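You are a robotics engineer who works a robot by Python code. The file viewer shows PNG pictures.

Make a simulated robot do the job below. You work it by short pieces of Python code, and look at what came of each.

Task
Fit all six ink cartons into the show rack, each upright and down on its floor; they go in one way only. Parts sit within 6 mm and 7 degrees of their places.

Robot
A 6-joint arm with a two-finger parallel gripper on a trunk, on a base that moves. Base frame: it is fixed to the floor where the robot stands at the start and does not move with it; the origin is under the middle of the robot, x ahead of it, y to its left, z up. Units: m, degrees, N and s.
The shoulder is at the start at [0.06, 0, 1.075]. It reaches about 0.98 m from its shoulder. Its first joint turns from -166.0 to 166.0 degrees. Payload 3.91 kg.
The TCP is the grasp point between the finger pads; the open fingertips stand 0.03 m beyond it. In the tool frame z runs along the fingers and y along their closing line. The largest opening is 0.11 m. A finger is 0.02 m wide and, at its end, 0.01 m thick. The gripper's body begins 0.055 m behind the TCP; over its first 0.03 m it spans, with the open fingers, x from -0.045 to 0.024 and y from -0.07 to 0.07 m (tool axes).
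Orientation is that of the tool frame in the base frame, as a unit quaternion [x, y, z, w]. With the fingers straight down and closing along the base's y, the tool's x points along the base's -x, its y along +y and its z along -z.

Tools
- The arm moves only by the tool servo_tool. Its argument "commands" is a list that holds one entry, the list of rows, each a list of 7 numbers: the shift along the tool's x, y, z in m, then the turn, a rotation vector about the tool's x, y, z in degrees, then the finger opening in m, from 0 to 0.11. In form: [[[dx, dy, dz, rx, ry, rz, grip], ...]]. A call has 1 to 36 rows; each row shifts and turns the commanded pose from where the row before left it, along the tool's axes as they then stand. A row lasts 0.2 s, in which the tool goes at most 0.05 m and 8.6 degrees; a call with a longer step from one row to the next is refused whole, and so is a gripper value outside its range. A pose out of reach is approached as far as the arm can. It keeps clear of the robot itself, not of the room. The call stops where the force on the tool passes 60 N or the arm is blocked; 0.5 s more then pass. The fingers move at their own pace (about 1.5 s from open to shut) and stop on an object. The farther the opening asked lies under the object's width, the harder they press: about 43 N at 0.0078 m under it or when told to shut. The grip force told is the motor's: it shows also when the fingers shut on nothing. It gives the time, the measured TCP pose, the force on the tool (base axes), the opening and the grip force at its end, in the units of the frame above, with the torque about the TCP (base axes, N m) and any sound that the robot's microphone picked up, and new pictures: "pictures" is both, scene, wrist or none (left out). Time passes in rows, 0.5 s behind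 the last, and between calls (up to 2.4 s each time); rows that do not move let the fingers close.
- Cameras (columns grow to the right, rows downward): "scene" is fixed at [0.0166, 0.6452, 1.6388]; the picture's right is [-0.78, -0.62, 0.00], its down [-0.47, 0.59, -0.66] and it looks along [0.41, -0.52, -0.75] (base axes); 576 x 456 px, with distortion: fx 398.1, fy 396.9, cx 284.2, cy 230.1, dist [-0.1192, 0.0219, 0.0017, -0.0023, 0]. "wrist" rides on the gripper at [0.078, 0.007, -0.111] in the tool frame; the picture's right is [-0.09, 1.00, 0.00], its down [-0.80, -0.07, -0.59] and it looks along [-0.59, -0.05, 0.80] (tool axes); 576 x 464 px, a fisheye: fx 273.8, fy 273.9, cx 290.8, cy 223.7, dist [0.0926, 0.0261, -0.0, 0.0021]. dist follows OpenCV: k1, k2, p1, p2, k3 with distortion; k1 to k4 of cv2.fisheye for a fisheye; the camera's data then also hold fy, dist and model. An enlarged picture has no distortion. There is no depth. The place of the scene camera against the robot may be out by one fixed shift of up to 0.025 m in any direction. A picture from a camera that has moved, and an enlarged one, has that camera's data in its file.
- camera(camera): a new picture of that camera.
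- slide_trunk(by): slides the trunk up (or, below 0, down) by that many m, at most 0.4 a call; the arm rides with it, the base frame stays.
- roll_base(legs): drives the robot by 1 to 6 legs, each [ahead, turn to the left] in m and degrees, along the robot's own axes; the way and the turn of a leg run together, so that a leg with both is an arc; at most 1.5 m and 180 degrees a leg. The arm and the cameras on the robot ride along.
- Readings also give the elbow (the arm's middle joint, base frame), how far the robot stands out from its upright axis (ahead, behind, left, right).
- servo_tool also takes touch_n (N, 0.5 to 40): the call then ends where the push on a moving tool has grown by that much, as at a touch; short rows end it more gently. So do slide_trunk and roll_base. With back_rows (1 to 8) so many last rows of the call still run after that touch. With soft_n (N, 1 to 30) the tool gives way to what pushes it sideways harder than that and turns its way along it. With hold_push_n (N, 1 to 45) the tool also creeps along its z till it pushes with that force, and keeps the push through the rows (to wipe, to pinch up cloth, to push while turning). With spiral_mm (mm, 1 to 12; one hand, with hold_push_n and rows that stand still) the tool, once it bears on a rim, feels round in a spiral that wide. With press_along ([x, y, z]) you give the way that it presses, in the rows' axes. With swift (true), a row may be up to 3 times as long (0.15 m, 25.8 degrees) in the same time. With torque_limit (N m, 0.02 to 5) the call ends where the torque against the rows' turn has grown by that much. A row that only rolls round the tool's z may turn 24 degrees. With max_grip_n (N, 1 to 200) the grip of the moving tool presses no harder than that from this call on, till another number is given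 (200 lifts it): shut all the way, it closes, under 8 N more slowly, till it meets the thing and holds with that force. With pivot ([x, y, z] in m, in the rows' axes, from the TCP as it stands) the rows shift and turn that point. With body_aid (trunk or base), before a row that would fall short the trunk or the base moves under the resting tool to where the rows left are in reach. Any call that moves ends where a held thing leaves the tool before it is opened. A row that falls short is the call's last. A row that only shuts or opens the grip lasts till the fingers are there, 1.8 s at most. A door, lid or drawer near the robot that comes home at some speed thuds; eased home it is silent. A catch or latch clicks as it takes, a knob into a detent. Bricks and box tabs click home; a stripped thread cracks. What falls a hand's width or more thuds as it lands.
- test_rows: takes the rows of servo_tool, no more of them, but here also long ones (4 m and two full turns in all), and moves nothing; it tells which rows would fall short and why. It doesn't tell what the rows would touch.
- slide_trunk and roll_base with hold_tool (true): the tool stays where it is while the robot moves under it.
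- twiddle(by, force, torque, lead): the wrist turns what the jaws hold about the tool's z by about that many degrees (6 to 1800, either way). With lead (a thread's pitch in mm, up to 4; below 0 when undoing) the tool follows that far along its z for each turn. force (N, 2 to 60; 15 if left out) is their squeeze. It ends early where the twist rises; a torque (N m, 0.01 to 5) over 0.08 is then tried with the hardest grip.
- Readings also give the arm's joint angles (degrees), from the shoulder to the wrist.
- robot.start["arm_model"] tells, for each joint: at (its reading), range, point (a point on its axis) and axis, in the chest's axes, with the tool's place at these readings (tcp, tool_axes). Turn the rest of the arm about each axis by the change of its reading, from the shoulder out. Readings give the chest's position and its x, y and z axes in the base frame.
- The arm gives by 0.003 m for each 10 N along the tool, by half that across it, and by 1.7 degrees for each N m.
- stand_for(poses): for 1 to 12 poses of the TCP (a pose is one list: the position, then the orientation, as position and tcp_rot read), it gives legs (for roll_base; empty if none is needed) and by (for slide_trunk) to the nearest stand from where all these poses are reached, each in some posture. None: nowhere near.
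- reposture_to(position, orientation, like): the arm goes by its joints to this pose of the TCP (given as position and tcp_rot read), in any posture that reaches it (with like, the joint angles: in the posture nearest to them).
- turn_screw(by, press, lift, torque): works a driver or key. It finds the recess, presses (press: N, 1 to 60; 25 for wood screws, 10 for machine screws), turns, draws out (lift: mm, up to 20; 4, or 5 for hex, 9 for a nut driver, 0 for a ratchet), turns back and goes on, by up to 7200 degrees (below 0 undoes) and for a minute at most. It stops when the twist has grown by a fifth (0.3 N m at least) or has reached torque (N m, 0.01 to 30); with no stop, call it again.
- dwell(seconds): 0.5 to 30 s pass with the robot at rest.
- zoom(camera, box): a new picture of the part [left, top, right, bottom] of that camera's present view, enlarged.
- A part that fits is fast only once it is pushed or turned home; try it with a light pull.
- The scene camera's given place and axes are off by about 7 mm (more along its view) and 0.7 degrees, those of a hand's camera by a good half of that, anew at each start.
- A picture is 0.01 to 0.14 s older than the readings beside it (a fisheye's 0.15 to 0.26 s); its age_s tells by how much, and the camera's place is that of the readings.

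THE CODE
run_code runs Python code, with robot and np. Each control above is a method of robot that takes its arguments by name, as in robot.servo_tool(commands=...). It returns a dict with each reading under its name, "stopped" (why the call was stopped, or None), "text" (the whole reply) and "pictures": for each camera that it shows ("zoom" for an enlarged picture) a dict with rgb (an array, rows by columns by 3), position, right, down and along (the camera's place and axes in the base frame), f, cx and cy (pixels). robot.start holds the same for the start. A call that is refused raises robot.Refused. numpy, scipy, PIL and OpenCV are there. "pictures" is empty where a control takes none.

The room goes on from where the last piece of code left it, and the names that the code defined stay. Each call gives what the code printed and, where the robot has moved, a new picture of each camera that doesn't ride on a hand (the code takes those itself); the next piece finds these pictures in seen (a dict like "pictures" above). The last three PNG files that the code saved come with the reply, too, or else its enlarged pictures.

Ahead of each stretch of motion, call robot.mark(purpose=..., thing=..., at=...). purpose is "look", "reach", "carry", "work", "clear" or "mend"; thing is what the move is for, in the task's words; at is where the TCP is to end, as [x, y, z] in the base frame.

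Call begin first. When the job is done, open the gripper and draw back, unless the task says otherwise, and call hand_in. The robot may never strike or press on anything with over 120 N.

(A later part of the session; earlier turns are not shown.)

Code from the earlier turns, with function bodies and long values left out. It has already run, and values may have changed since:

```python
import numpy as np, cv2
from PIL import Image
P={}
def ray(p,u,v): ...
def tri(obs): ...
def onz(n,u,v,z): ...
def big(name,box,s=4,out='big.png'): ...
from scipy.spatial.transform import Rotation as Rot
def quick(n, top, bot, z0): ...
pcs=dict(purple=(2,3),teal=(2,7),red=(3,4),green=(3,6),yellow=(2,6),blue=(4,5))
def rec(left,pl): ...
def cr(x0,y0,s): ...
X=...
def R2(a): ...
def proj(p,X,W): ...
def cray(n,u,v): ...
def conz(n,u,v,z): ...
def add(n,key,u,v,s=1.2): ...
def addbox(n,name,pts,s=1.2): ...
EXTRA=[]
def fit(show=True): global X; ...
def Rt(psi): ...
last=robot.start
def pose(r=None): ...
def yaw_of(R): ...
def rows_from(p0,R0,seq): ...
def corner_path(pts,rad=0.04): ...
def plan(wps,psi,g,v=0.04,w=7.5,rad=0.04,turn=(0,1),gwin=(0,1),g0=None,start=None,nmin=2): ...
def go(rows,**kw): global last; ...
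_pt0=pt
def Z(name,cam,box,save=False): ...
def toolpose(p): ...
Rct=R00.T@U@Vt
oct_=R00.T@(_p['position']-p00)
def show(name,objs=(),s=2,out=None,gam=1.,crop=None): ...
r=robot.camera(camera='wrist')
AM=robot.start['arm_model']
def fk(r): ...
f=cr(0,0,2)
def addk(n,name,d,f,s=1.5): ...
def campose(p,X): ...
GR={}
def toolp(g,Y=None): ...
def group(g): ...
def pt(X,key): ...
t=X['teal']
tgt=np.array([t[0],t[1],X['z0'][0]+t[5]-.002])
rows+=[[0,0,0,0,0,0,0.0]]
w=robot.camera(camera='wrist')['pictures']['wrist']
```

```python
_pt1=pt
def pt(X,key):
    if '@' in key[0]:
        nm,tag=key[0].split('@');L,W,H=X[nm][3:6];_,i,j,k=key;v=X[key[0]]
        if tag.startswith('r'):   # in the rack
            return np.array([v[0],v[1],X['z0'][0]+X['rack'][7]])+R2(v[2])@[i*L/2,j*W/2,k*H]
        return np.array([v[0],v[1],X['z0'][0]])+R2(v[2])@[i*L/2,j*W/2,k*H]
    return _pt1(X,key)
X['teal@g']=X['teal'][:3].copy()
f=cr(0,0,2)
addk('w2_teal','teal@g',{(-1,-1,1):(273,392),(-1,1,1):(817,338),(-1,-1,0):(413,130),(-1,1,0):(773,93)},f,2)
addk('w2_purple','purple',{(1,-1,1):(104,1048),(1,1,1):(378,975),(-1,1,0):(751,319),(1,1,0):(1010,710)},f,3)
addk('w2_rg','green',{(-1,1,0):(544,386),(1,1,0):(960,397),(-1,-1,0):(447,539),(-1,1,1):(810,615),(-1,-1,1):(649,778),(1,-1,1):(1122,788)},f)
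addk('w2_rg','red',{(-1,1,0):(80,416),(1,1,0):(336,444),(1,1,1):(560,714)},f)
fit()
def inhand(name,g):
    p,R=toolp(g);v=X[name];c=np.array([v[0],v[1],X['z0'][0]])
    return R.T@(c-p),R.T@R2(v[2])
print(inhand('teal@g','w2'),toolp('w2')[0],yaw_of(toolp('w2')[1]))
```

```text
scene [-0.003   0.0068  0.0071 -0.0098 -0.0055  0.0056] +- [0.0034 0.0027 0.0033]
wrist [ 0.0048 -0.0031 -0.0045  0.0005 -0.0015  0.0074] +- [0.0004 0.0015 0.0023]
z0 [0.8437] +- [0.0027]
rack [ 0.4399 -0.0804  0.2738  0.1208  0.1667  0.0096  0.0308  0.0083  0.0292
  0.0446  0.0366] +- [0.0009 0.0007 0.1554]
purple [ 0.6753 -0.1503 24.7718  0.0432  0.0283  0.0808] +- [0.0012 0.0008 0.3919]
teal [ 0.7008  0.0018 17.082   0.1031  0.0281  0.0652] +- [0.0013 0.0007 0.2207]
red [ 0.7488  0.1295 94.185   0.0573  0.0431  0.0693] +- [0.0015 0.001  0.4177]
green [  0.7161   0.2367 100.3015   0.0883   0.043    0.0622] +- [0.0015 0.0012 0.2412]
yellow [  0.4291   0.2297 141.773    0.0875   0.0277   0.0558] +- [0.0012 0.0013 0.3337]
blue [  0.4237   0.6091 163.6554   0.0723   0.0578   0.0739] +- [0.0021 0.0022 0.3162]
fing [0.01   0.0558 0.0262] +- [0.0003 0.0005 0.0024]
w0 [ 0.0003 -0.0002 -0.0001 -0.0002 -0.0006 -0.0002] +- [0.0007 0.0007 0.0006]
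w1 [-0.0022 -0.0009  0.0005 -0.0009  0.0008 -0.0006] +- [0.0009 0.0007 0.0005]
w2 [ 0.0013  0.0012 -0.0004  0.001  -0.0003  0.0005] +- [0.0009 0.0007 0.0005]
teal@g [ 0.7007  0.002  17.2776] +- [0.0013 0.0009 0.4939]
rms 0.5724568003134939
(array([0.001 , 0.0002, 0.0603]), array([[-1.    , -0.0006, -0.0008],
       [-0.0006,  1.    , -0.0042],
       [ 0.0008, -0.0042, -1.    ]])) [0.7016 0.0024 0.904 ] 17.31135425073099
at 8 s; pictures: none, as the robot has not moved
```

```python
def apply_rows(c,rows):
    p,R=c
    for r in rows: p=p+R@np.array(r[:3]);R=R@Rot.from_rotvec(np.radians(r[3:6])).as_matrix()
    return p,R
CH={'w0':(np.array([.3685,-.22,1.143]),Rt(0))}
CH['w1']=apply_rows(CH['w0'],plan([[0.6966,0.0028,0.995]],18,.065,start=pose(robot.start)))
CH['w2']=apply_rows(CH['w1'],rows);chain=CH['w2']
# looser per-picture priors
EXTRA=EXTRA[:1]
def group(g):
    for n in P:
        if n.startswith(g+'_'): P[n]['grp']=g;GR[g]=n
    if g not in X: X[g]=np.zeros(6)
    if g not in CH: CH[g]=chain
EXTRA.append(lambda Y:np.concatenate([Y[g]/([.0015]*3+[np.radians(.15)]*3) for g in GR]))
EXTRA.append(lambda Y:np.concatenate([(Y[k][3:5]-(np.array(v[::-1])*.015-.002))/.0004 for k,v in pcs.items()]))
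fit()
def cmp():
    for g in GR:
        p,R=toolp(g);print(g,'fit',p,'fit-chain mm',np.round((p-CH[g][0])*1000,1),'rot',np.round(np.degrees(Rot.from_matrix(R@CH[g][1].T).as_rotvec()),2),'chain z',CH[g][1][:,2])
cmp()
_go=go
def go(rows,**kw):
    global chain
    r=_go(rows,**kw);chain=apply_rows(chain,rows);print('chain',chain[0],'%.2f'%yaw_of(chain[1]));return r
def rk(x,y,z=0): return np.array([X['rack'][0],X['rack'][1],X['z0'][0]])+R2(X['rack'][2])@[x,y,z]
hand=inhand('teal@g','w2');print(hand[0])
def tcp_for(c,psi,hand): return c-Rt(psi)@hand[0]
ix,iy=X['rack'][3:5];psi=90+X['rack'][2]
hov=tcp_for(rk(-ix/2+.014+.004,iy/2-.0515-.004,.046),psi,hand);fin=tcp_for(rk(-ix/2+.015,iy/2-.0525,X['rack'][7]),psi,hand)
st=(toolp('w2')[0],chain[1])
robot.mark(purpose='carry',thing='teal ink carton',at=fin.tolist())
rows=plan([[st[0][0],st[0][1],.985],[hov[0],hov[1],.985],hov],psi,0.0,turn=(.1,.92),start=st,rad=[.05,.06])
print(hov,robot.test_rows(commands=[rows])['text'])
go(rows)
w=robot.camera(camera='wrist')['pictures']['wrist'];Image.fromarray(w['rgb']).resize((1152,928),Image.BICUBIC).save('a.png')
print(toolpose(w)[0],fk(last)[0])
```

```text
scene [-0.0019  0.0067  0.0064 -0.01   -0.0064  0.0048] +- [0.0037 0.0028 0.0032]
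wrist [ 0.0046 -0.0031 -0.0044  0.0005 -0.0006  0.0065] +- [0.0005 0.0015 0.0023]
z0 [0.8435] +- [0.0028]
rack [ 0.4401 -0.0807  0.3428  0.1209  0.1668  0.0097  0.0307  0.0082  0.0292
  0.0447  0.0365] +- [0.0013 0.0011 0.1859]
purple [ 0.6757 -0.1502 24.841   0.0432  0.0282  0.0809] +- [0.0013 0.0011 0.4066]
teal [ 0.701   0.002  17.1429  0.1031  0.0281  0.0653] +- [0.0014 0.0011 0.2447]
red [ 0.749   0.1297 94.1969  0.0577  0.0431  0.0693] +- [0.0015 0.0012 0.4282]
green [  0.7161   0.237  100.3898   0.0882   0.043    0.0623] +- [0.0017 0.0013 0.2595]
yellow [  0.429    0.2296 141.8422   0.0878   0.0279   0.0557] +- [0.0016 0.0014 0.3436]
blue [  0.4234   0.6094 163.7313   0.0728   0.0579   0.0734] +- [0.0025 0.002  0.3301]
fing [0.01   0.0557 0.0262] +- [0.0003 0.0006 0.0024]
w0 [ 0.0005 -0.0007 -0.0001  0.     -0.0009 -0.0002] +- [0.0012 0.0012 0.0011]
w1 [-0.0021 -0.0007  0.0007 -0.0012  0.0007 -0.001 ] +- [0.0012 0.0011 0.0009]
w2 [ 0.0015  0.0014 -0.0003  0.0011 -0.0002  0.0004] +- [0.0011 0.0011 0.001 ]
teal@g [ 0.701   0.0021 17.3403] +- [0.0014 0.0012 0.5045]
rms 0.5789244381243167
w0 fit [ 0.3687 -0.2192  1.1429] fit-chain mm [ 0.2  0.8 -0.1] rot [ 0.    0.06 -0.01] chain z [ 0.  0. -1.]
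w1 fit [0.699  0.0027 0.9968] fit-chain mm [1.8 1.5 1.2] rot [ 0.06  0.22 -0.22] chain z [ 0.002  0.    -1.   ]
w2 fit [0.7018 0.0025 0.904 ] fit-chain mm [ 2.1  2.2 -1. ] rot [-0.1   0.1   0.04] chain z [ 0.0036 -0.002  -1.    ]
[0.001  0.0002 0.0605]
[ 0.3977 -0.0521  0.95  ] every row is in reach
18 rows; stopped stopped in row 18: the held thing left the tool; the commanded pose is now the measured one | p [ 0.3961 -0.053   0.9543] yaw 90.40 z [-0.0014 -0.0014 -1.    ] F [0.2, -0.8, -0.3] T [0.01, -0.01, -0.03] grip 0.012 0.2 J [9.1, 11.9, 0.0, 137.5, -0.3, 30.6, -99.2]
["joints allow a turn about the tool's z of: [270.0, -70.0]", 'stopped in row 18: the held thing left the tool; the commanded pose is now the measured one']
chain [ 0.3955 -0.0543  0.951 ] 90.34
[ 0.395  -0.0554  0.9552] [ 0.3953 -0.0547  0.954 ]
at 12 s; pictures: scene, a.png
```

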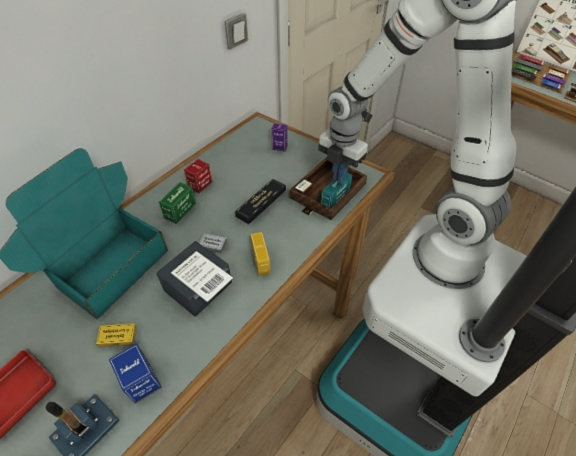

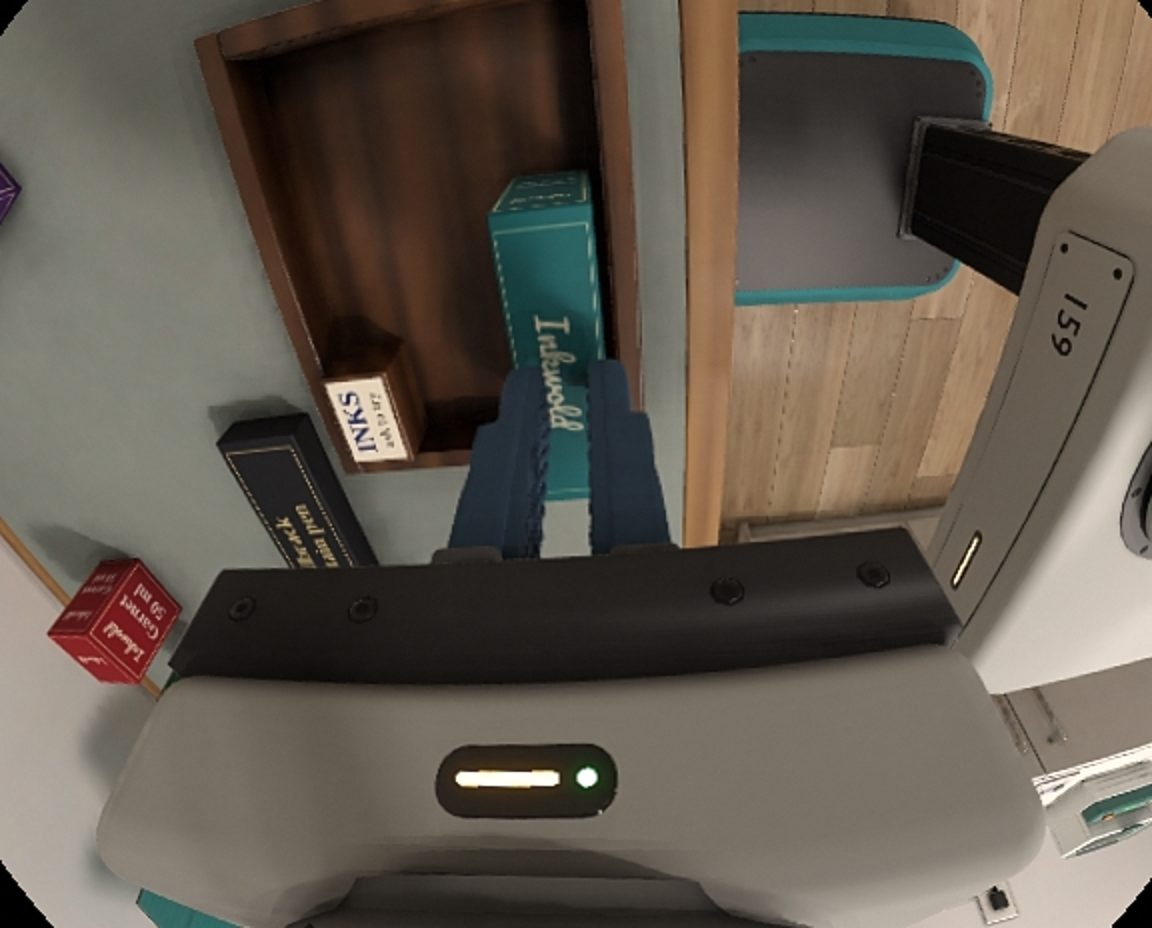

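```python
print(last['text'])
Z('w3_rack','wrist',[85,0,345,260]);Z('w3_teal','wrist',[195,75,375,255]);Z('w3_sign','wrist',[140,160,240,260]);Z('w3_far','wrist',[85,0,185,100]);group('w3')
Z('s3_rack','scene',[281,135,377,231])
X['teal@r']=np.array([*rk(-.042,.028)[:2],90.3])
show('w3_rack',['rack'],gam=.6);show('w3_teal',['teal@r'],gam=.7);show('s3_rack',['teal@r'],gam=.7)
```

```text
time: 11.8
position: [0.3961, -0.053, 0.9543]
tcp_rot: [0.71, -0.705, 0.0, 0.001]
ft_force: [0.2, -0.8, -0.3]
ft_torque: [0.01, -0.01, -0.03]
grip_width: 0.012
gripper_force: 0.2
joint angles: [9.1, 11.9, 0.0, 137.5, -0.3, 30.6, -99.2]
elbow: [0.1788, -0.0195, 1.458]
joints allow a turn about the tool's z of: [270.0, -70.0]
trunk travel left (down, up): [-0.5, 0.11]
robot x, y, heading: [-0.0014, 0.0012, 0.1]
stands out: [0.452, 0.26, 0.263, 0.263]
chest position: [-0.0006, -0.0003, 1.0746]
chest axes: [[1.0, 0.0, -0.0003], [0.0, 1.0, 0.0], [0.0003, 0.0, 1.0]]
stopped in row 18: the held thing left the tool; the commanded pose is now the measured one
at 12 s; pictures: w3_rack.png, w3_teal.png, s3_rack.png
```

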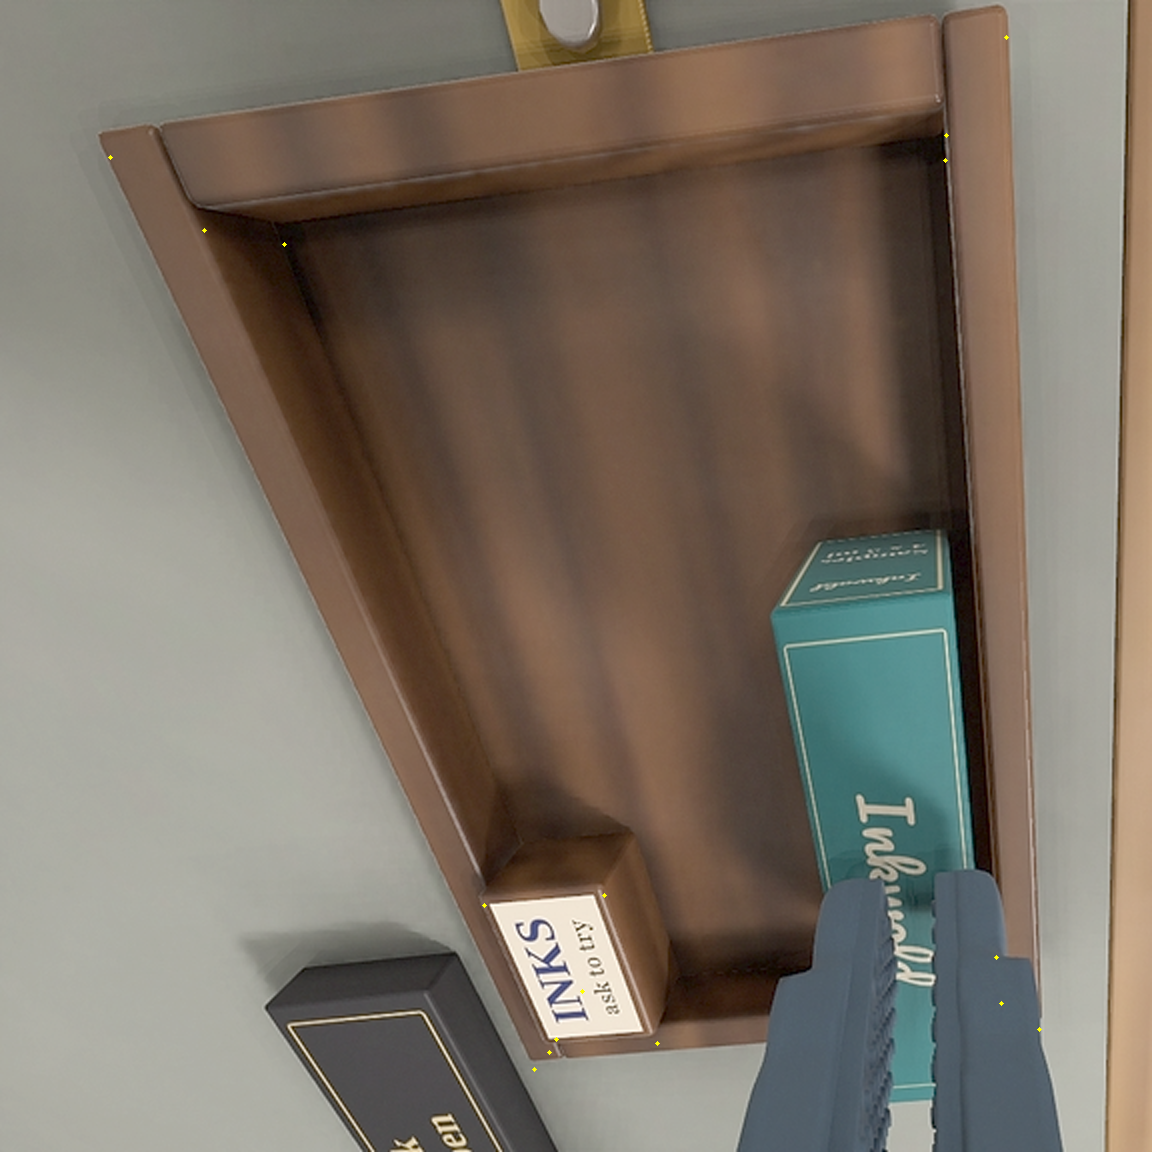

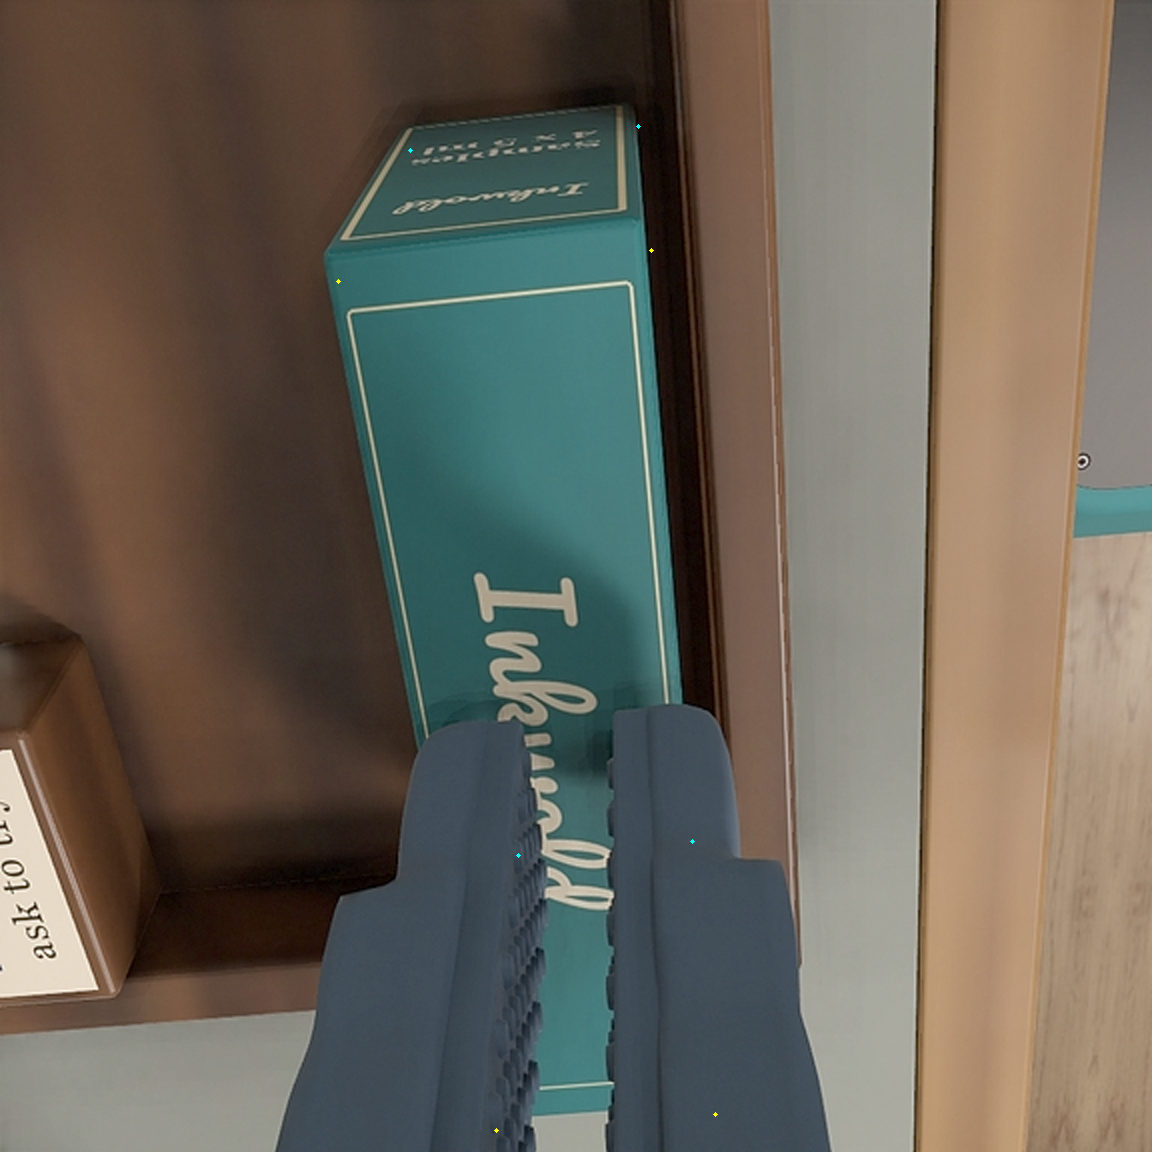

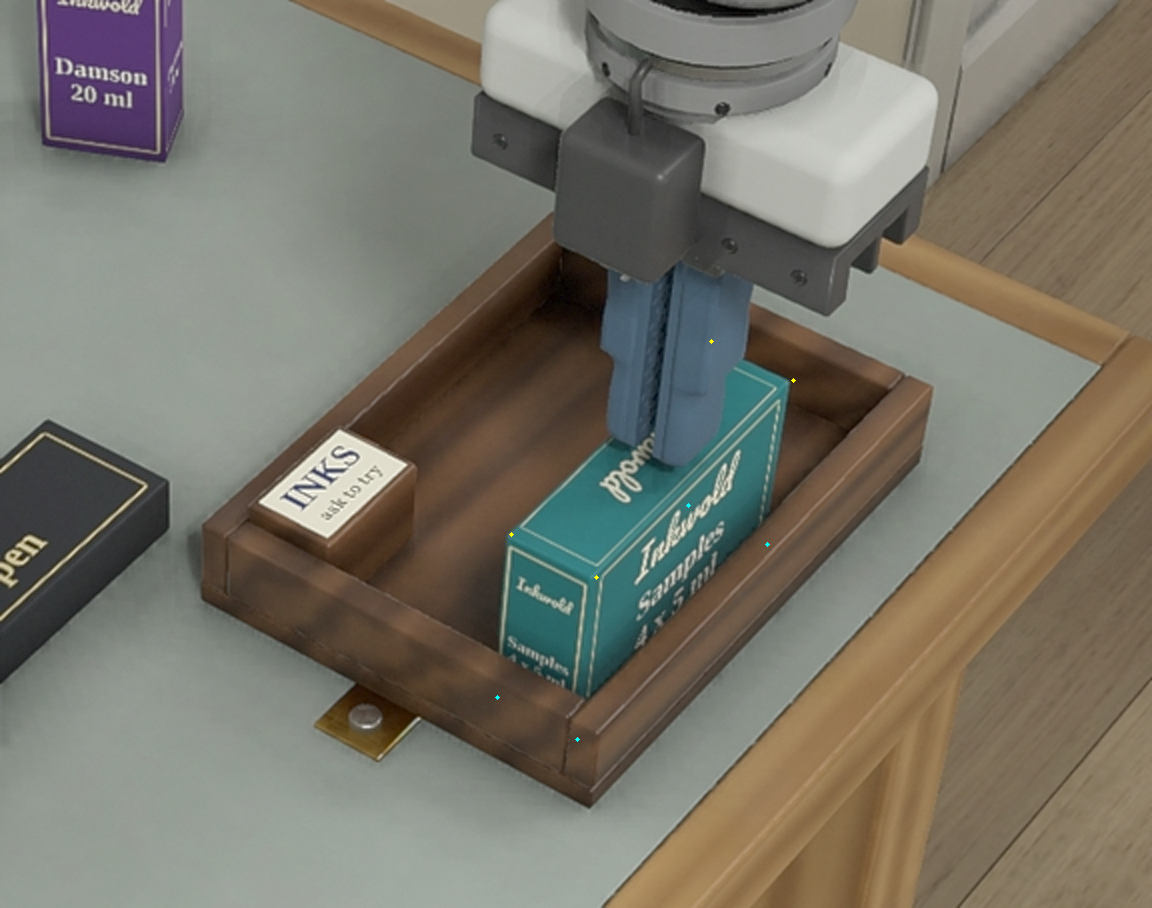

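```python
Z('w3_nr','wrist',[240,0,336,96]);group('w3')
show('w3_sign',gam=.6);show('w3_far',gam=.6);show('w3_nr',gam=.6)
```

```text
at 12 s; pictures: w3_sign.png, w3_far.png, w3_nr.png
```

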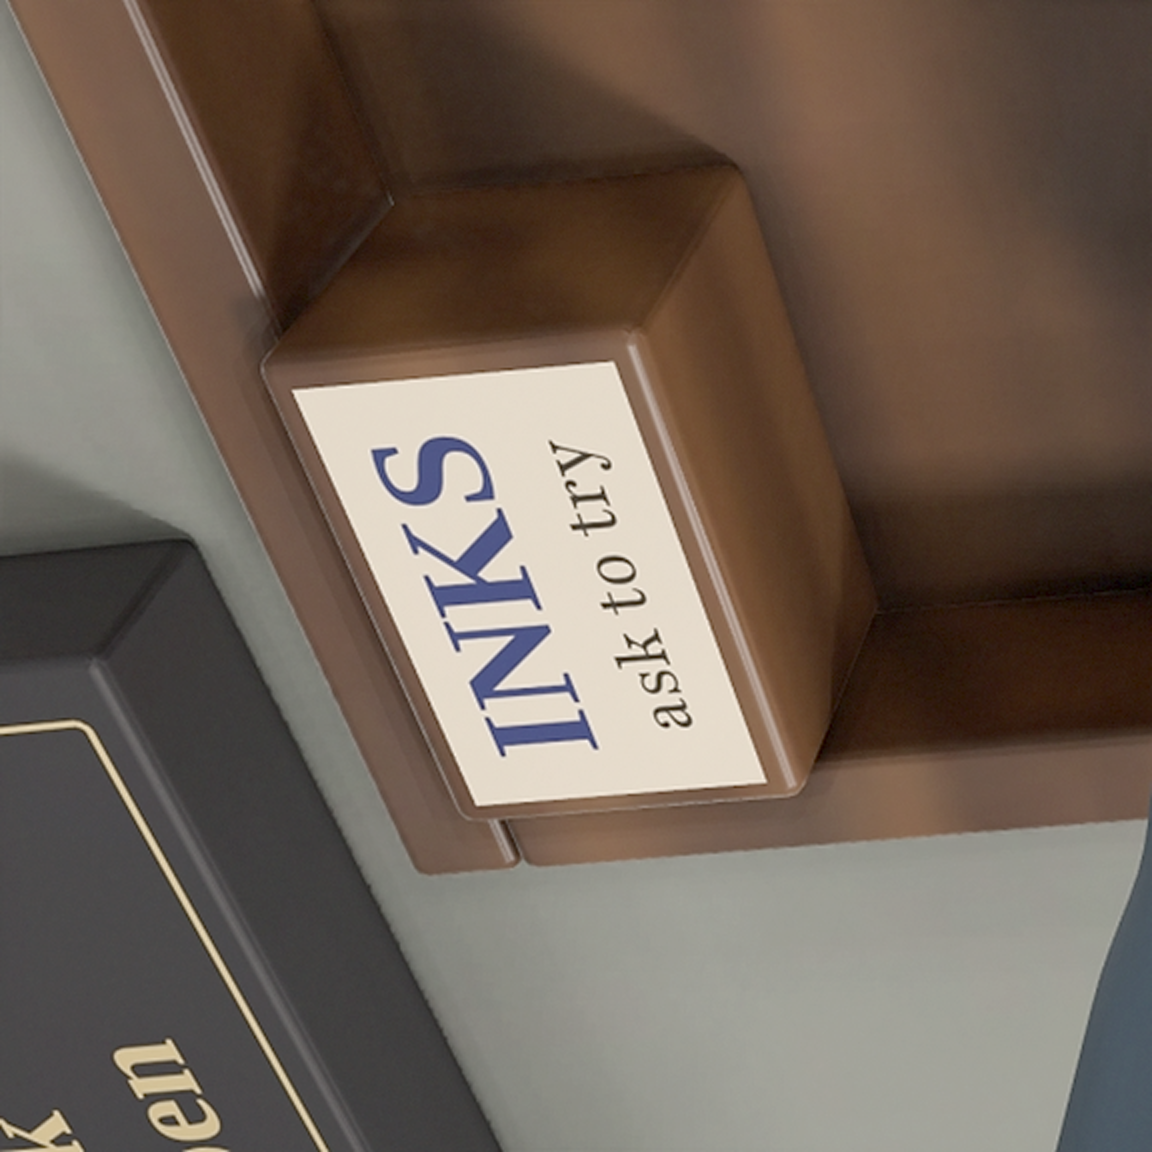

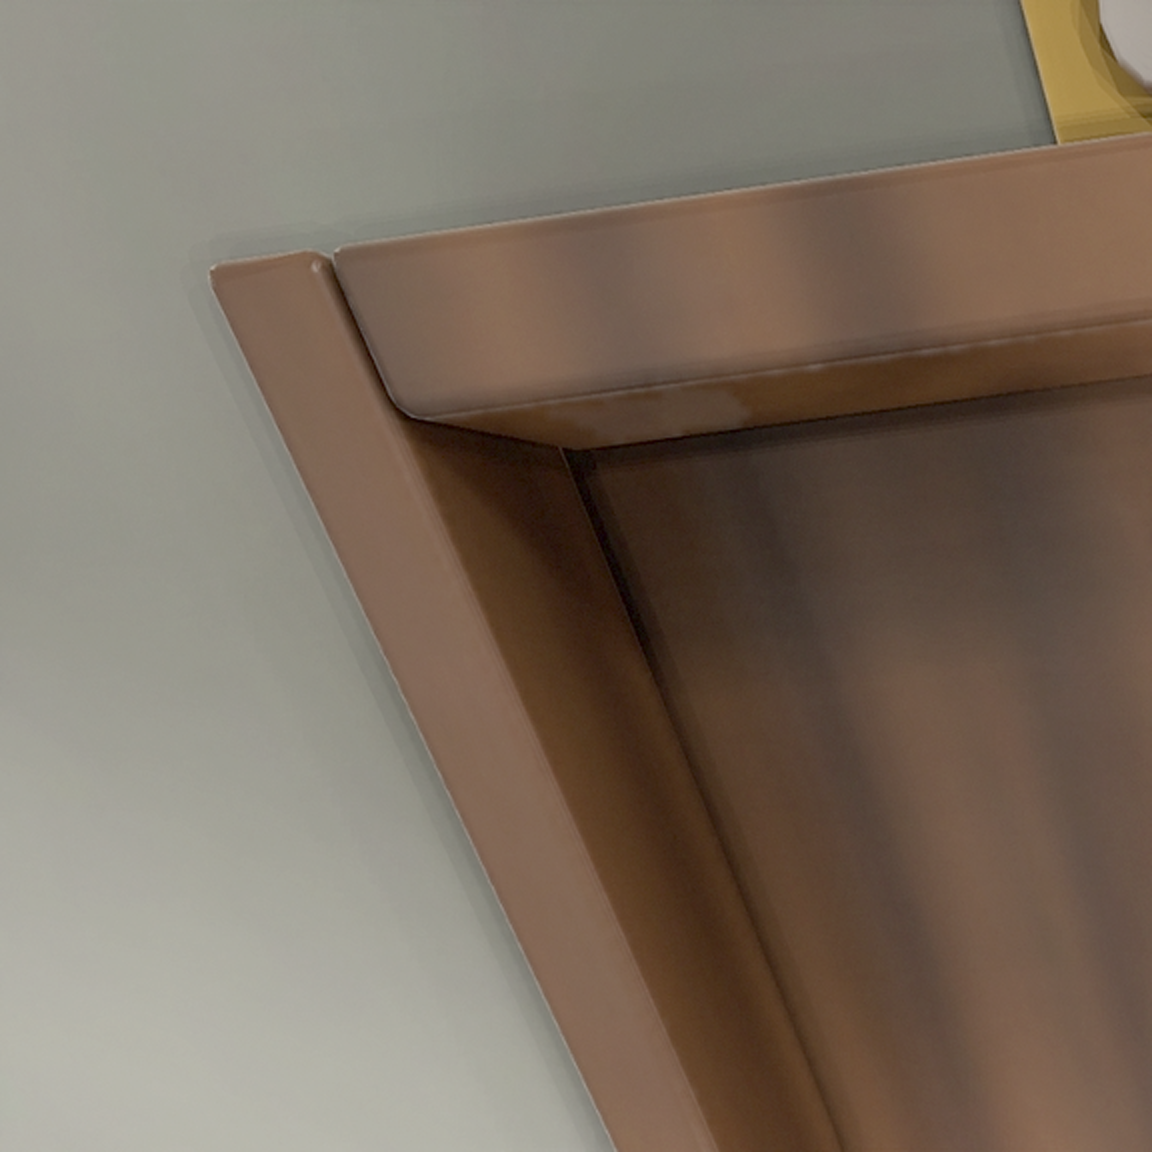

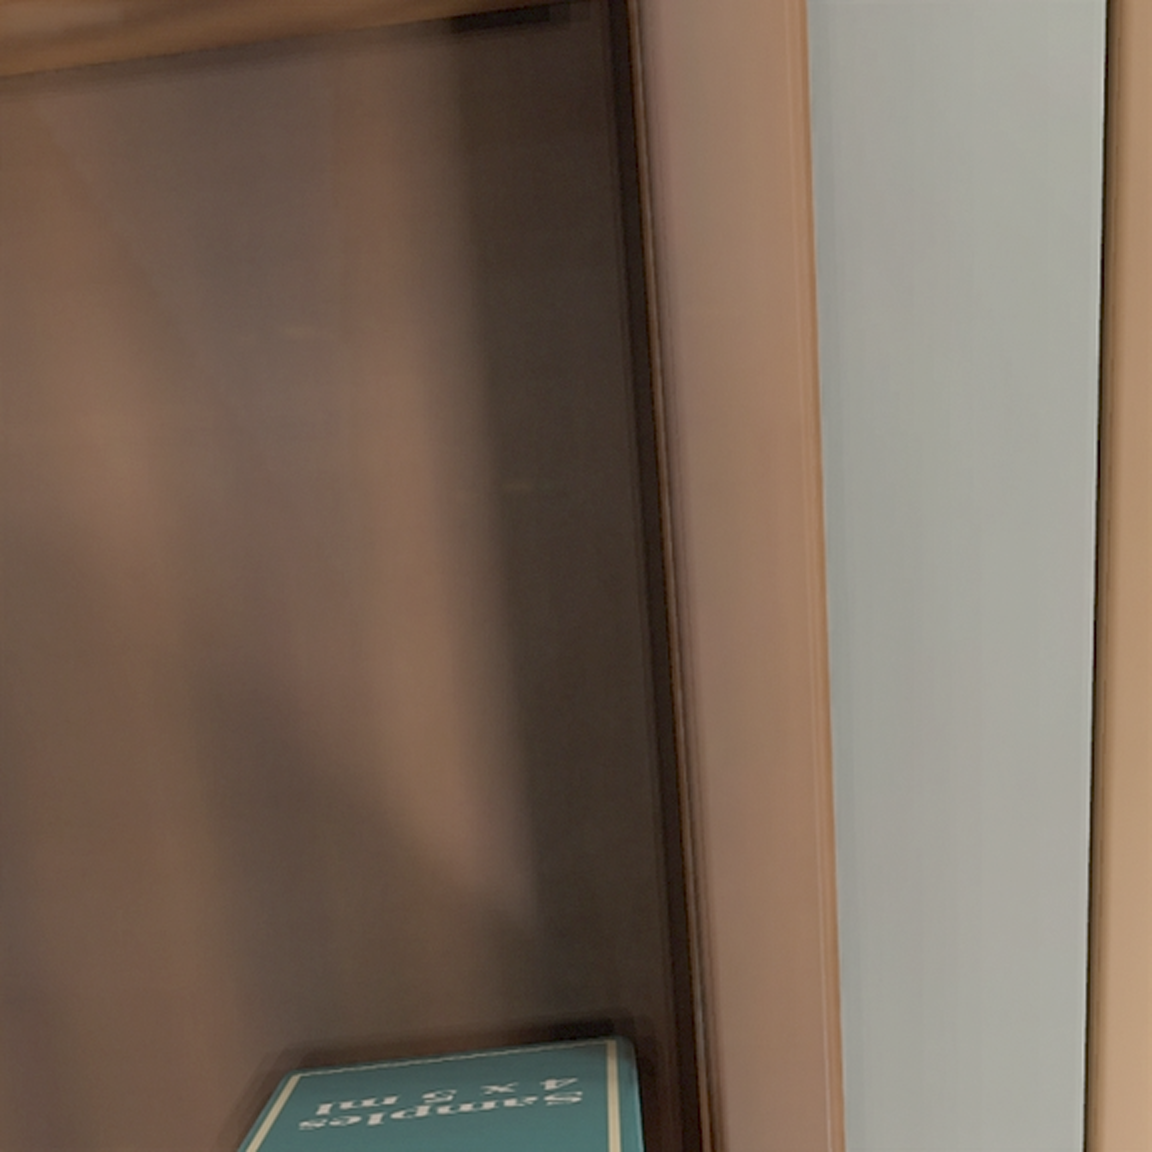

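```python
_pt2=pt
X['lab']=np.array([.046,.061,.024,.039])
def pt(X,key):
    if key[0]=='lab':
        r=X['rack'];l=X['lab'];return np.array([r[0],r[1],X['z0'][0]])+R2(r[2])@[l[0]+key[1]*l[2]/2,l[1]+key[2]*l[3]/2,r[10]+.0003]
    return _pt2(X,key)
addk('w0_rack','lab',{(-1,-1):(825,700),(-1,1):(1037,681),(1,1):(1011,799),(1,-1):(804,817)},cr(20,110,2.5),.7)
addk('s_rack','lab',{(1,-1):(269,377),(-1,-1):(374,430),(-1,1):(251,542),(1,1):(146,486)},cr(80,70,3),.7)
f=cr(0,0,2)
addk('w3_sign','lab',{(1,-1):(292,390),(-1,-1):(614,361),(-1,1):(767,782),(1,1):(477,806)},f,1.2)
addk('w3_sign','rack',{('st',1,-1):(254,360),('st',-1,-1):(632,328),('st',-1,1):(803,798),('st',1,1):(470,824),('sf',-1,-1):(735,164),('sf',1,-1):(390,197),('sf',-1,1):(878,610),('ot',1,1):(420,878)},f,3)
addk('w3_far','rack',{('ot',1,-1):(200,264),('it',1,-1):(400,419),('if',1,-1):(566,452)},f,3)
addk('w3_rack','rack',{('ot',-1,-1):(1006,3),('it',-1,-1):(944,105),('if',-1,-1):(944,133)},f,1.5)
addk('w3_teal','teal@r',{(-1,-1,1):(324,252),(-1,1,1):(644,220),(-1,-1,0):(403,127),(-1,1,0):(633,103)},f,1.5)
addk('s3_rack','teal@r',{(-1,1,1):(791,383),(1,-1,1):(506,538),(1,1,1):(592,580)},f,1.2)
addk('s3_rack','lab',{(1,-1):(340,429),(-1,-1):(410,464),(-1,1):(328,539),(1,1):(258,502)},f,.7)
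fit();cmp()
def gaps(name):
    nm=name.split('@')[0];c=np.array([R2(-X['rack'][2])@(pt(X,(name,i,j,0))-rk(0,0)) for i in(-1,1) for j in(-1,1)])*1000
    print(name,'x %.1f..%.1f  y %.1f..%.1f'%(c[:,0].min(),c[:,0].max(),c[:,1].min(),c[:,1].max()),'yaw %.2f'%(X[name][2]-X['rack'][2]),'| walls x +-%.1f y +-%.1f'%tuple(X['rack'][3:5]*500),'sign from %.1f %.1f'%tuple((X['rack'][3:5]/2-X['rack'][8:10])*1000))
gaps('teal@r');print(inhand('teal@r','w3'))
```

```text
scene [-0.      0.0051  0.0073 -0.0109 -0.0076  0.0035] +- [0.0035 0.0026 0.0031]
wrist [ 0.0046 -0.0032 -0.0039 -0.0001 -0.0005  0.0059] +- [0.0005 0.0015 0.0022]
z0 [0.8435] +- [0.0027]
rack [ 0.4404 -0.0816  0.4261  0.1207  0.1665  0.0097  0.0308  0.0081  0.0293
  0.0449  0.0371] +- [0.001  0.001  0.1758]
purple [ 0.6759 -0.1507 24.89    0.0432  0.0282  0.0808] +- [0.0011 0.0011 0.4045]
teal [ 0.7012  0.0015 17.1919  0.1033  0.0282  0.0648] +- [0.0012 0.0011 0.2406]
red [ 0.7489  0.1292 94.2694  0.0577  0.0431  0.0692] +- [0.0013 0.0012 0.4265]
green [  0.7159   0.2364 100.4568   0.0882   0.043    0.0622] +- [0.0015 0.0013 0.2569]
yellow [  0.4289   0.2284 141.9428   0.0877   0.0279   0.0557] +- [0.0014 0.0013 0.3396]
blue [  0.4228   0.6081 163.8126   0.0728   0.0579   0.0735] +- [0.0023 0.0019 0.3268]
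fing [0.0099 0.0555 0.0261] +- [0.0003 0.0005 0.0024]
w0 [ 0.0007 -0.0014  0.     -0.0001 -0.0006  0.0005] +- [0.0011 0.0012 0.001 ]
w1 [-0.0024 -0.0013  0.0008 -0.001   0.0008 -0.0004] +- [0.0011 0.0011 0.0008]
w2 [ 0.0012  0.0009 -0.0001  0.001  -0.0003  0.0008] +- [0.001  0.0011 0.0009]
teal@g [ 0.7012  0.0018 17.402 ] +- [0.0012 0.0011 0.5096]
w3 [ 0.0001  0.0017 -0.0005  0.0009 -0.0009 -0.0017] +- [0.001  0.0011 0.0008]
teal@r [ 0.3989 -0.0533 90.3397] +- [0.001  0.001  0.3401]
lab [0.0459 0.0608 0.0253 0.0404] +- [0.0002 0.0002 0.0002]
rms 0.5686590085548325
w0 fit [ 0.3689 -0.2197  1.1431] fit-chain mm [0.4 0.3 0.1] rot [-0.    0.08  0.03] chain z [ 0.  0. -1.]
w1 fit [0.6988 0.0022 0.9969] fit-chain mm [1.6 1.  1.3] rot [ 0.07  0.23 -0.19] chain z [ 0.002  0.    -1.   ]
w2 fit [0.7016 0.0021 0.9042] fit-chain mm [ 1.9  1.7 -0.7] rot [-0.11  0.09  0.06] chain z [ 0.0036 -0.002  -1.    ]
w3 fit [ 0.3958 -0.0536  0.9543] fit-chain mm [0.2 0.7 3.3] rot [-0.14  0.09 -0.06] chain z [ 0. -0. -1.]
teal@r x -55.5..-27.1  y -23.0..80.2 yaw 89.91 | walls x +-60.4 y +-83.3 sign from 31.1 38.4
(array([-0.0006, -0.0032,  0.1109]), array([[-1.    ,  0.0009,  0.0024],
       [ 0.0009,  1.    ,  0.0015],
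       [-0.0024,  0.0015, -1.    ]]))
at 12 s; pictures: none, as the robot has not moved
```

```python
p,R=toolp('w3');chain=(p,Rt(90.34))
t=X['teal@r'];tgt=np.array([t[0],t[1],X['z0'][0]+X['rack'][7]+X['teal'][5]+.001])
robot.mark(purpose='mend',thing='teal ink carton',at=tgt.tolist())
rows=[[0,0,0,0,0,0,.046]]+plan([[tgt[0],tgt[1],p[2]-.01],tgt],90.4,.046,v=.018,start=chain,rad=.01)+[[0,0,0,0,0,0,0]]
go(rows,max_grip_n=35)
def wpic(out='a.png'):
    w=robot.camera(camera='wrist')['pictures']['wrist'];Image.fromarray(w['rgb']).resize((1152,928),Image.BICUBIC).save(out);print('cam tcp',toolpose(w)[0],'fk',fk(last)[0]);return w
Z('w4_rack','wrist',[55,0,375,300]);Z('w4_teal','wrist',[195,75,375,255]);Z('w4_sign','wrist',[105,190,215,300]);group('w4')
print(toolp('w4')[0])
show('w4_rack',['rack'],gam=.6);show('w4_teal',['teal@r'],gam=.7);show('w4_sign',['rack'],gam=.7)
```

```text
6 rows; stopped None | p [ 0.3974 -0.054   0.9162] yaw 90.40 z [-0.0042 -0.0014 -1.    ] F [-0.5, -0.2, 0.4] T [-0.01, -0.01, -0.01] grip 0.0272 33.1 J [9.0, 17.8, 0.0, 138.3, -0.3, 24.0, -99.0]
["joints allow a turn about the tool's z of: [270.0, -70.0]"]
chain [ 0.3989 -0.0533  0.9174] 90.40
[ 0.3965 -0.0547  0.9156]
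at 15 s; pictures: scene, w4_rack.png, w4_teal.png, w4_sign.png
```

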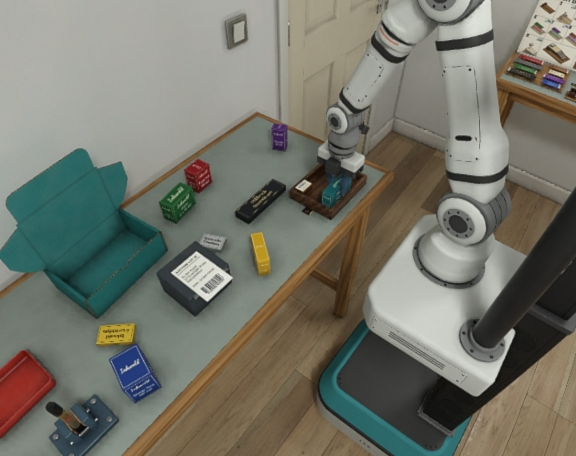

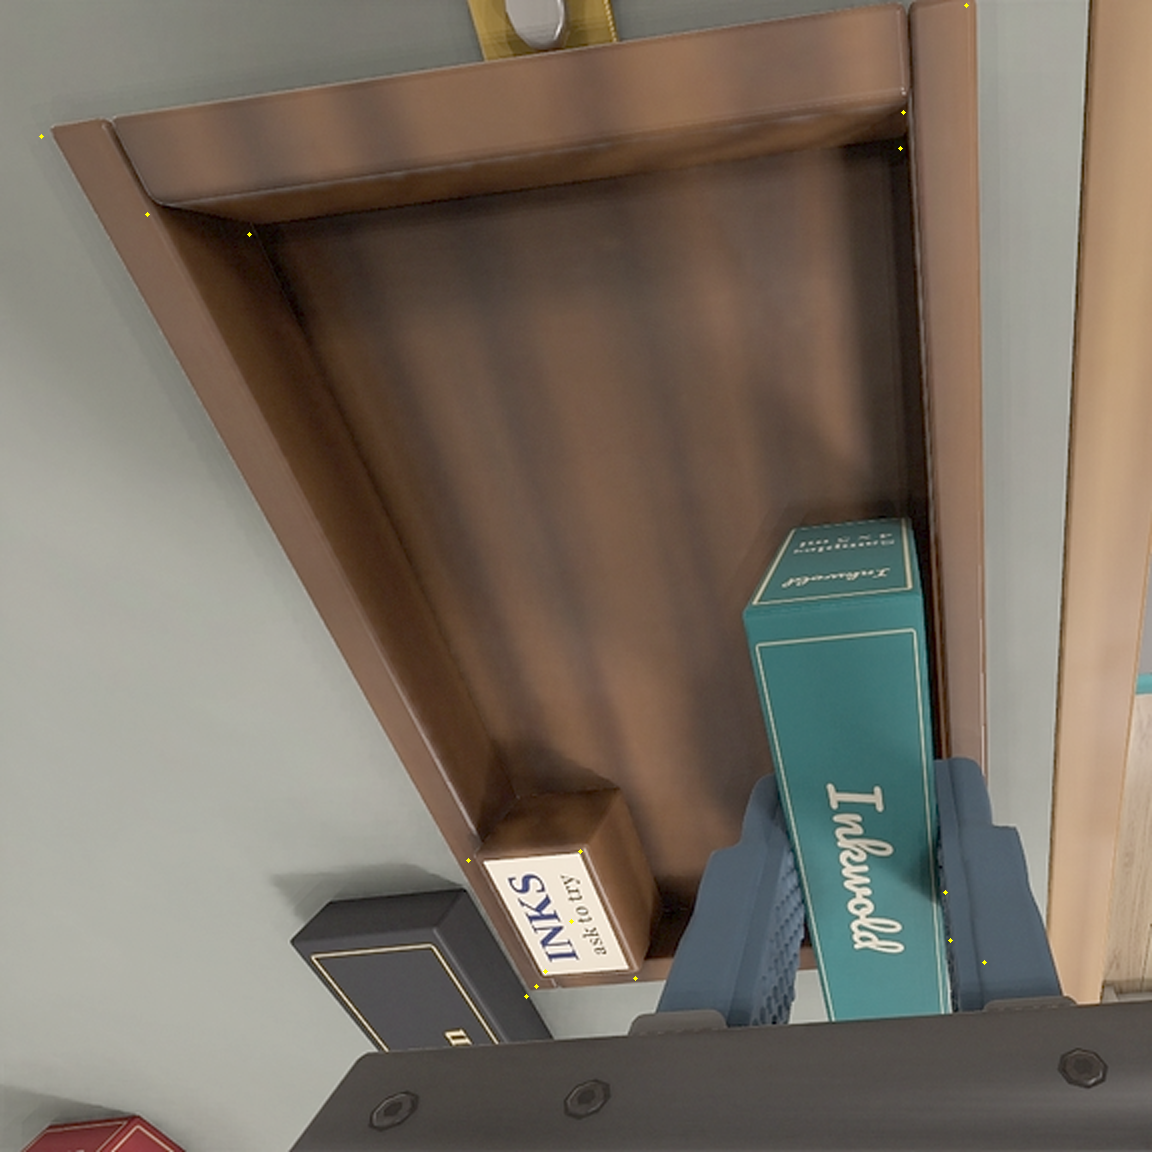

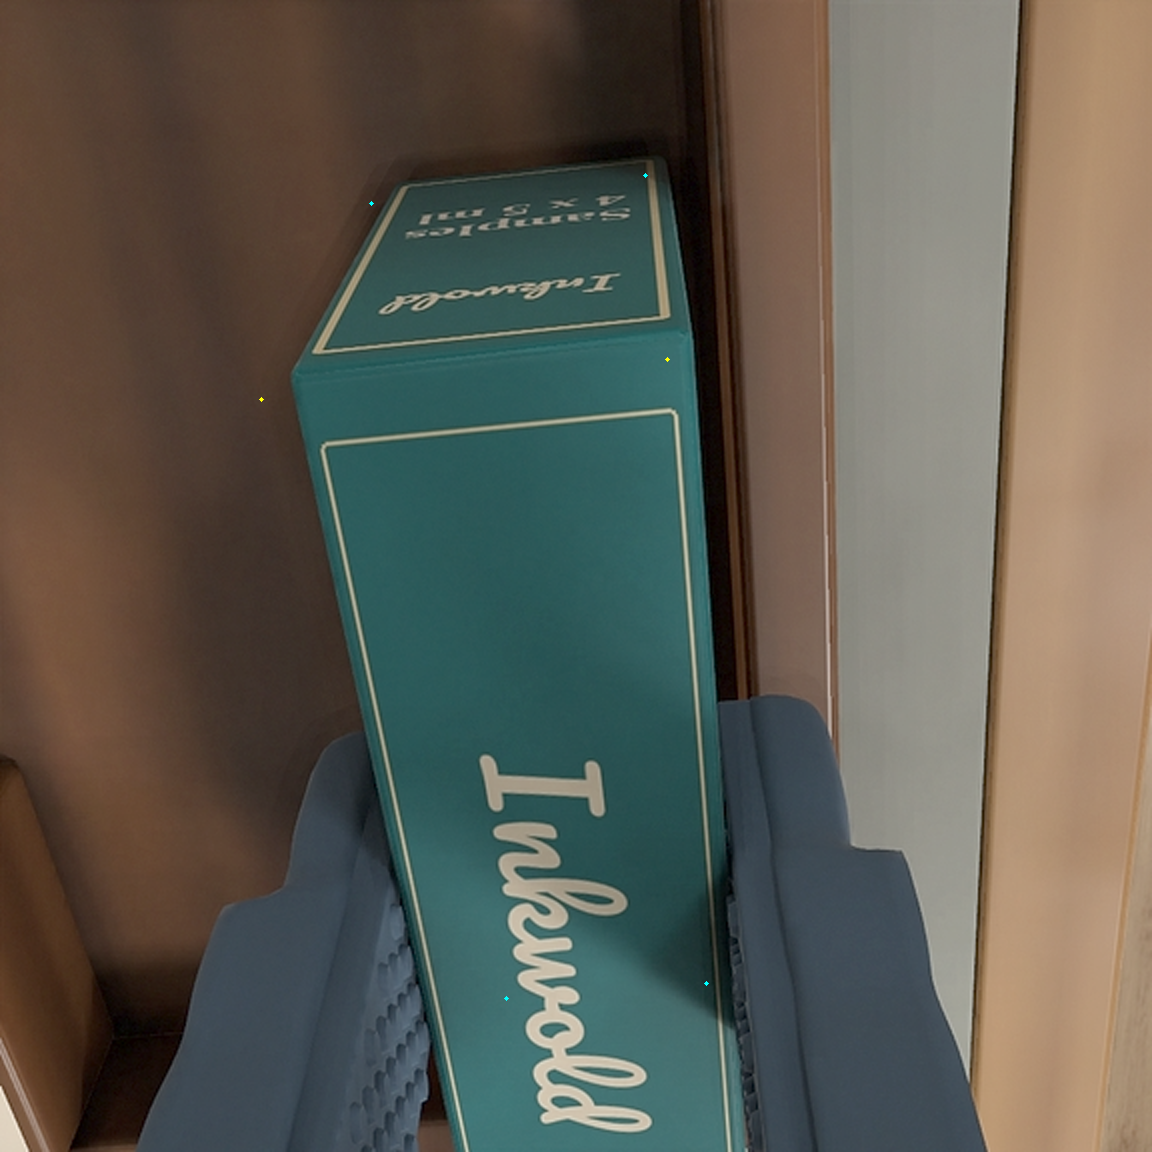

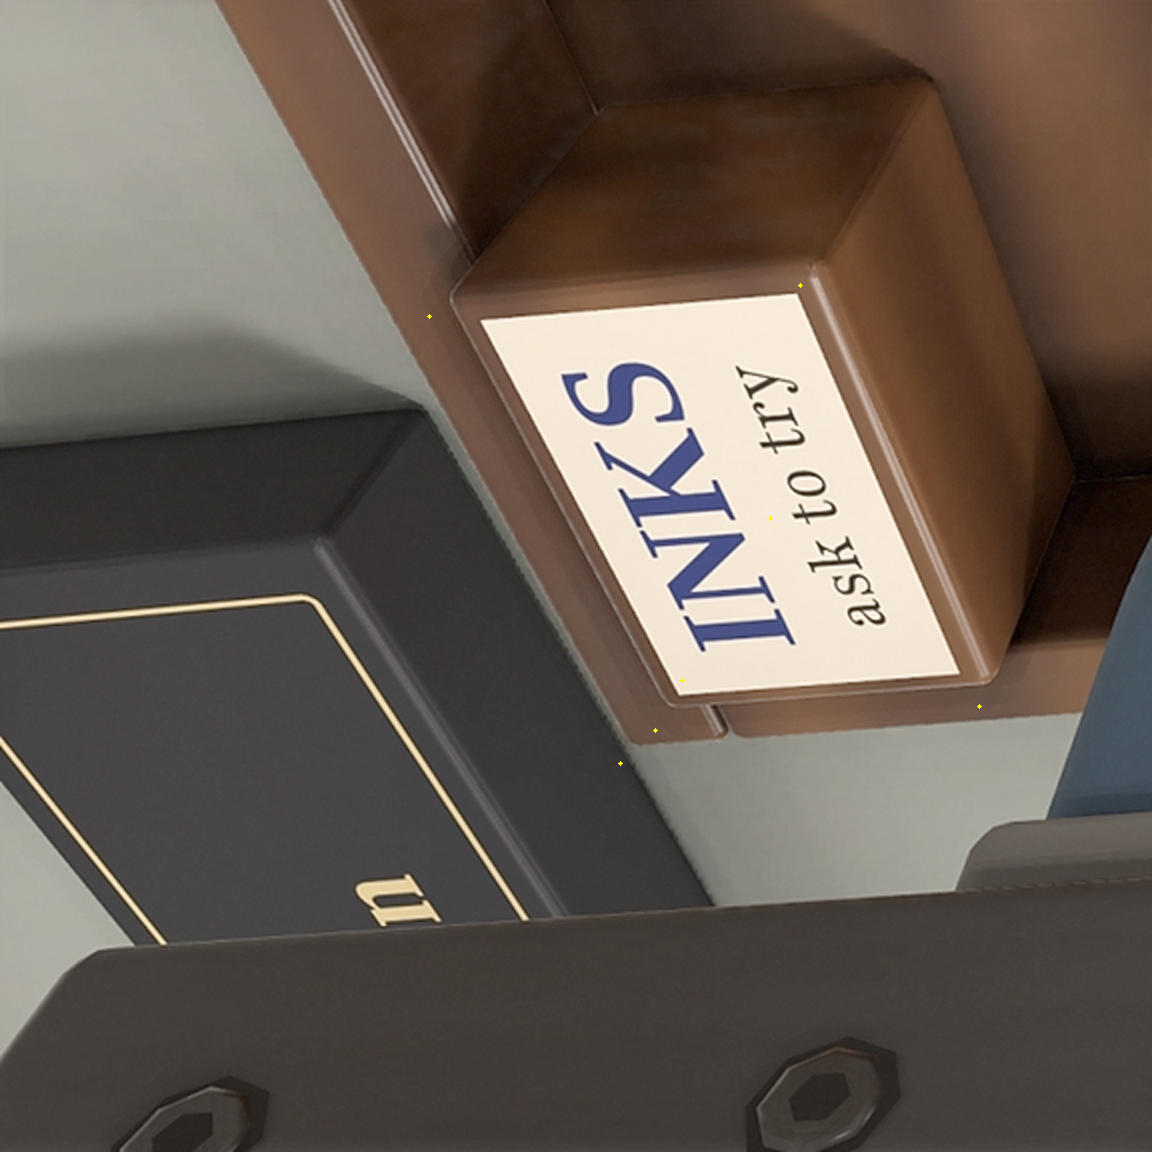

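```python
f=cr(0,0,2)
X['teal@r2']=X['teal@r'].copy()
addk('w4_sign','lab',{(1,-1):(481,320),(-1,-1):(798,293),(-1,1):(960,673),(1,1):(680,695)},f,1.2)
addk('w4_sign','rack',{('st',1,-1):(444,293),('st',-1,-1):(816,263),('st',-1,1):(993,685),('st',1,1):(674,710),('sf',-1,-1):(931,76),('sf',1,-1):(600,110),('sf',-1,1):(1076,481),('ot',1,1):(634,746)},f,3)
addk('w4_rack','rack',{('ot',1,-1):(50,127),('it',1,-1):(158,205),('if',1,-1):(255,226),('it',-1,-1):(909,100),('if',-1,-1):(907,136)},f,1.5)
addk('w4_teal','teal@r2',{(-1,-1,1):(291,373),(-1,1,1):(691,332),(-1,-1,0):(394,183),(-1,1,0):(665,155)},f,1.5)
fit(False);cmp();gaps('teal@r');gaps('teal@r2');print(X['wrist'],X['rack'],X['z0'],inhand('teal@r2','w4'))
```

```text
w0 fit [ 0.3687 -0.2201  1.143 ] fit-chain mm [ 0.2 -0.1  0. ] rot [0.01 0.08 0.04] chain z [ 0.  0. -1.]
w1 fit [0.6986 0.0021 0.9967] fit-chain mm [1.4 0.9 1.1] rot [ 0.08  0.23 -0.18] chain z [ 0.002  0.    -1.   ]
w2 fit [0.7014 0.002  0.904 ] fit-chain mm [ 1.7  1.6 -1. ] rot [-0.09  0.1   0.07] chain z [ 0.0036 -0.002  -1.    ]
w3 fit [ 0.3955 -0.0539  0.9542] fit-chain mm [-0.1  0.3  3.2] rot [-0.15  0.11 -0.04] chain z [ 0. -0. -1.]
w4 fit [ 0.3974 -0.0539  0.9162] fit-chain mm [-1.5 -0.6 -1.2] rot [-0.16  0.12 -0.07] chain z [ 0.  0. -1.]
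teal@r x -55.5..-27.2  y -23.0..80.3 yaw 89.90 | walls x +-60.4 y +-83.3 sign from 31.1 38.4
teal@r2 x -56.4..-28.3  y -23.3..80.0 yaw 90.00 | walls x +-60.4 y +-83.3 sign from 31.1 38.4
[ 0.0046 -0.0032 -0.0039 -0.     -0.0008  0.0055] [ 0.4402 -0.0819  0.46    0.1208  0.1666  0.0097  0.0308  0.0082  0.0293
  0.0449  0.0371] [0.8432] (array([-0.0002, -0.0003,  0.073 ]), array([[-1.    ,  0.0021,  0.0028],
       [ 0.0021,  1.    ,  0.0021],
       [-0.0028,  0.0021, -1.    ]]))
at 15 s; pictures: none, as the robot has not moved
```

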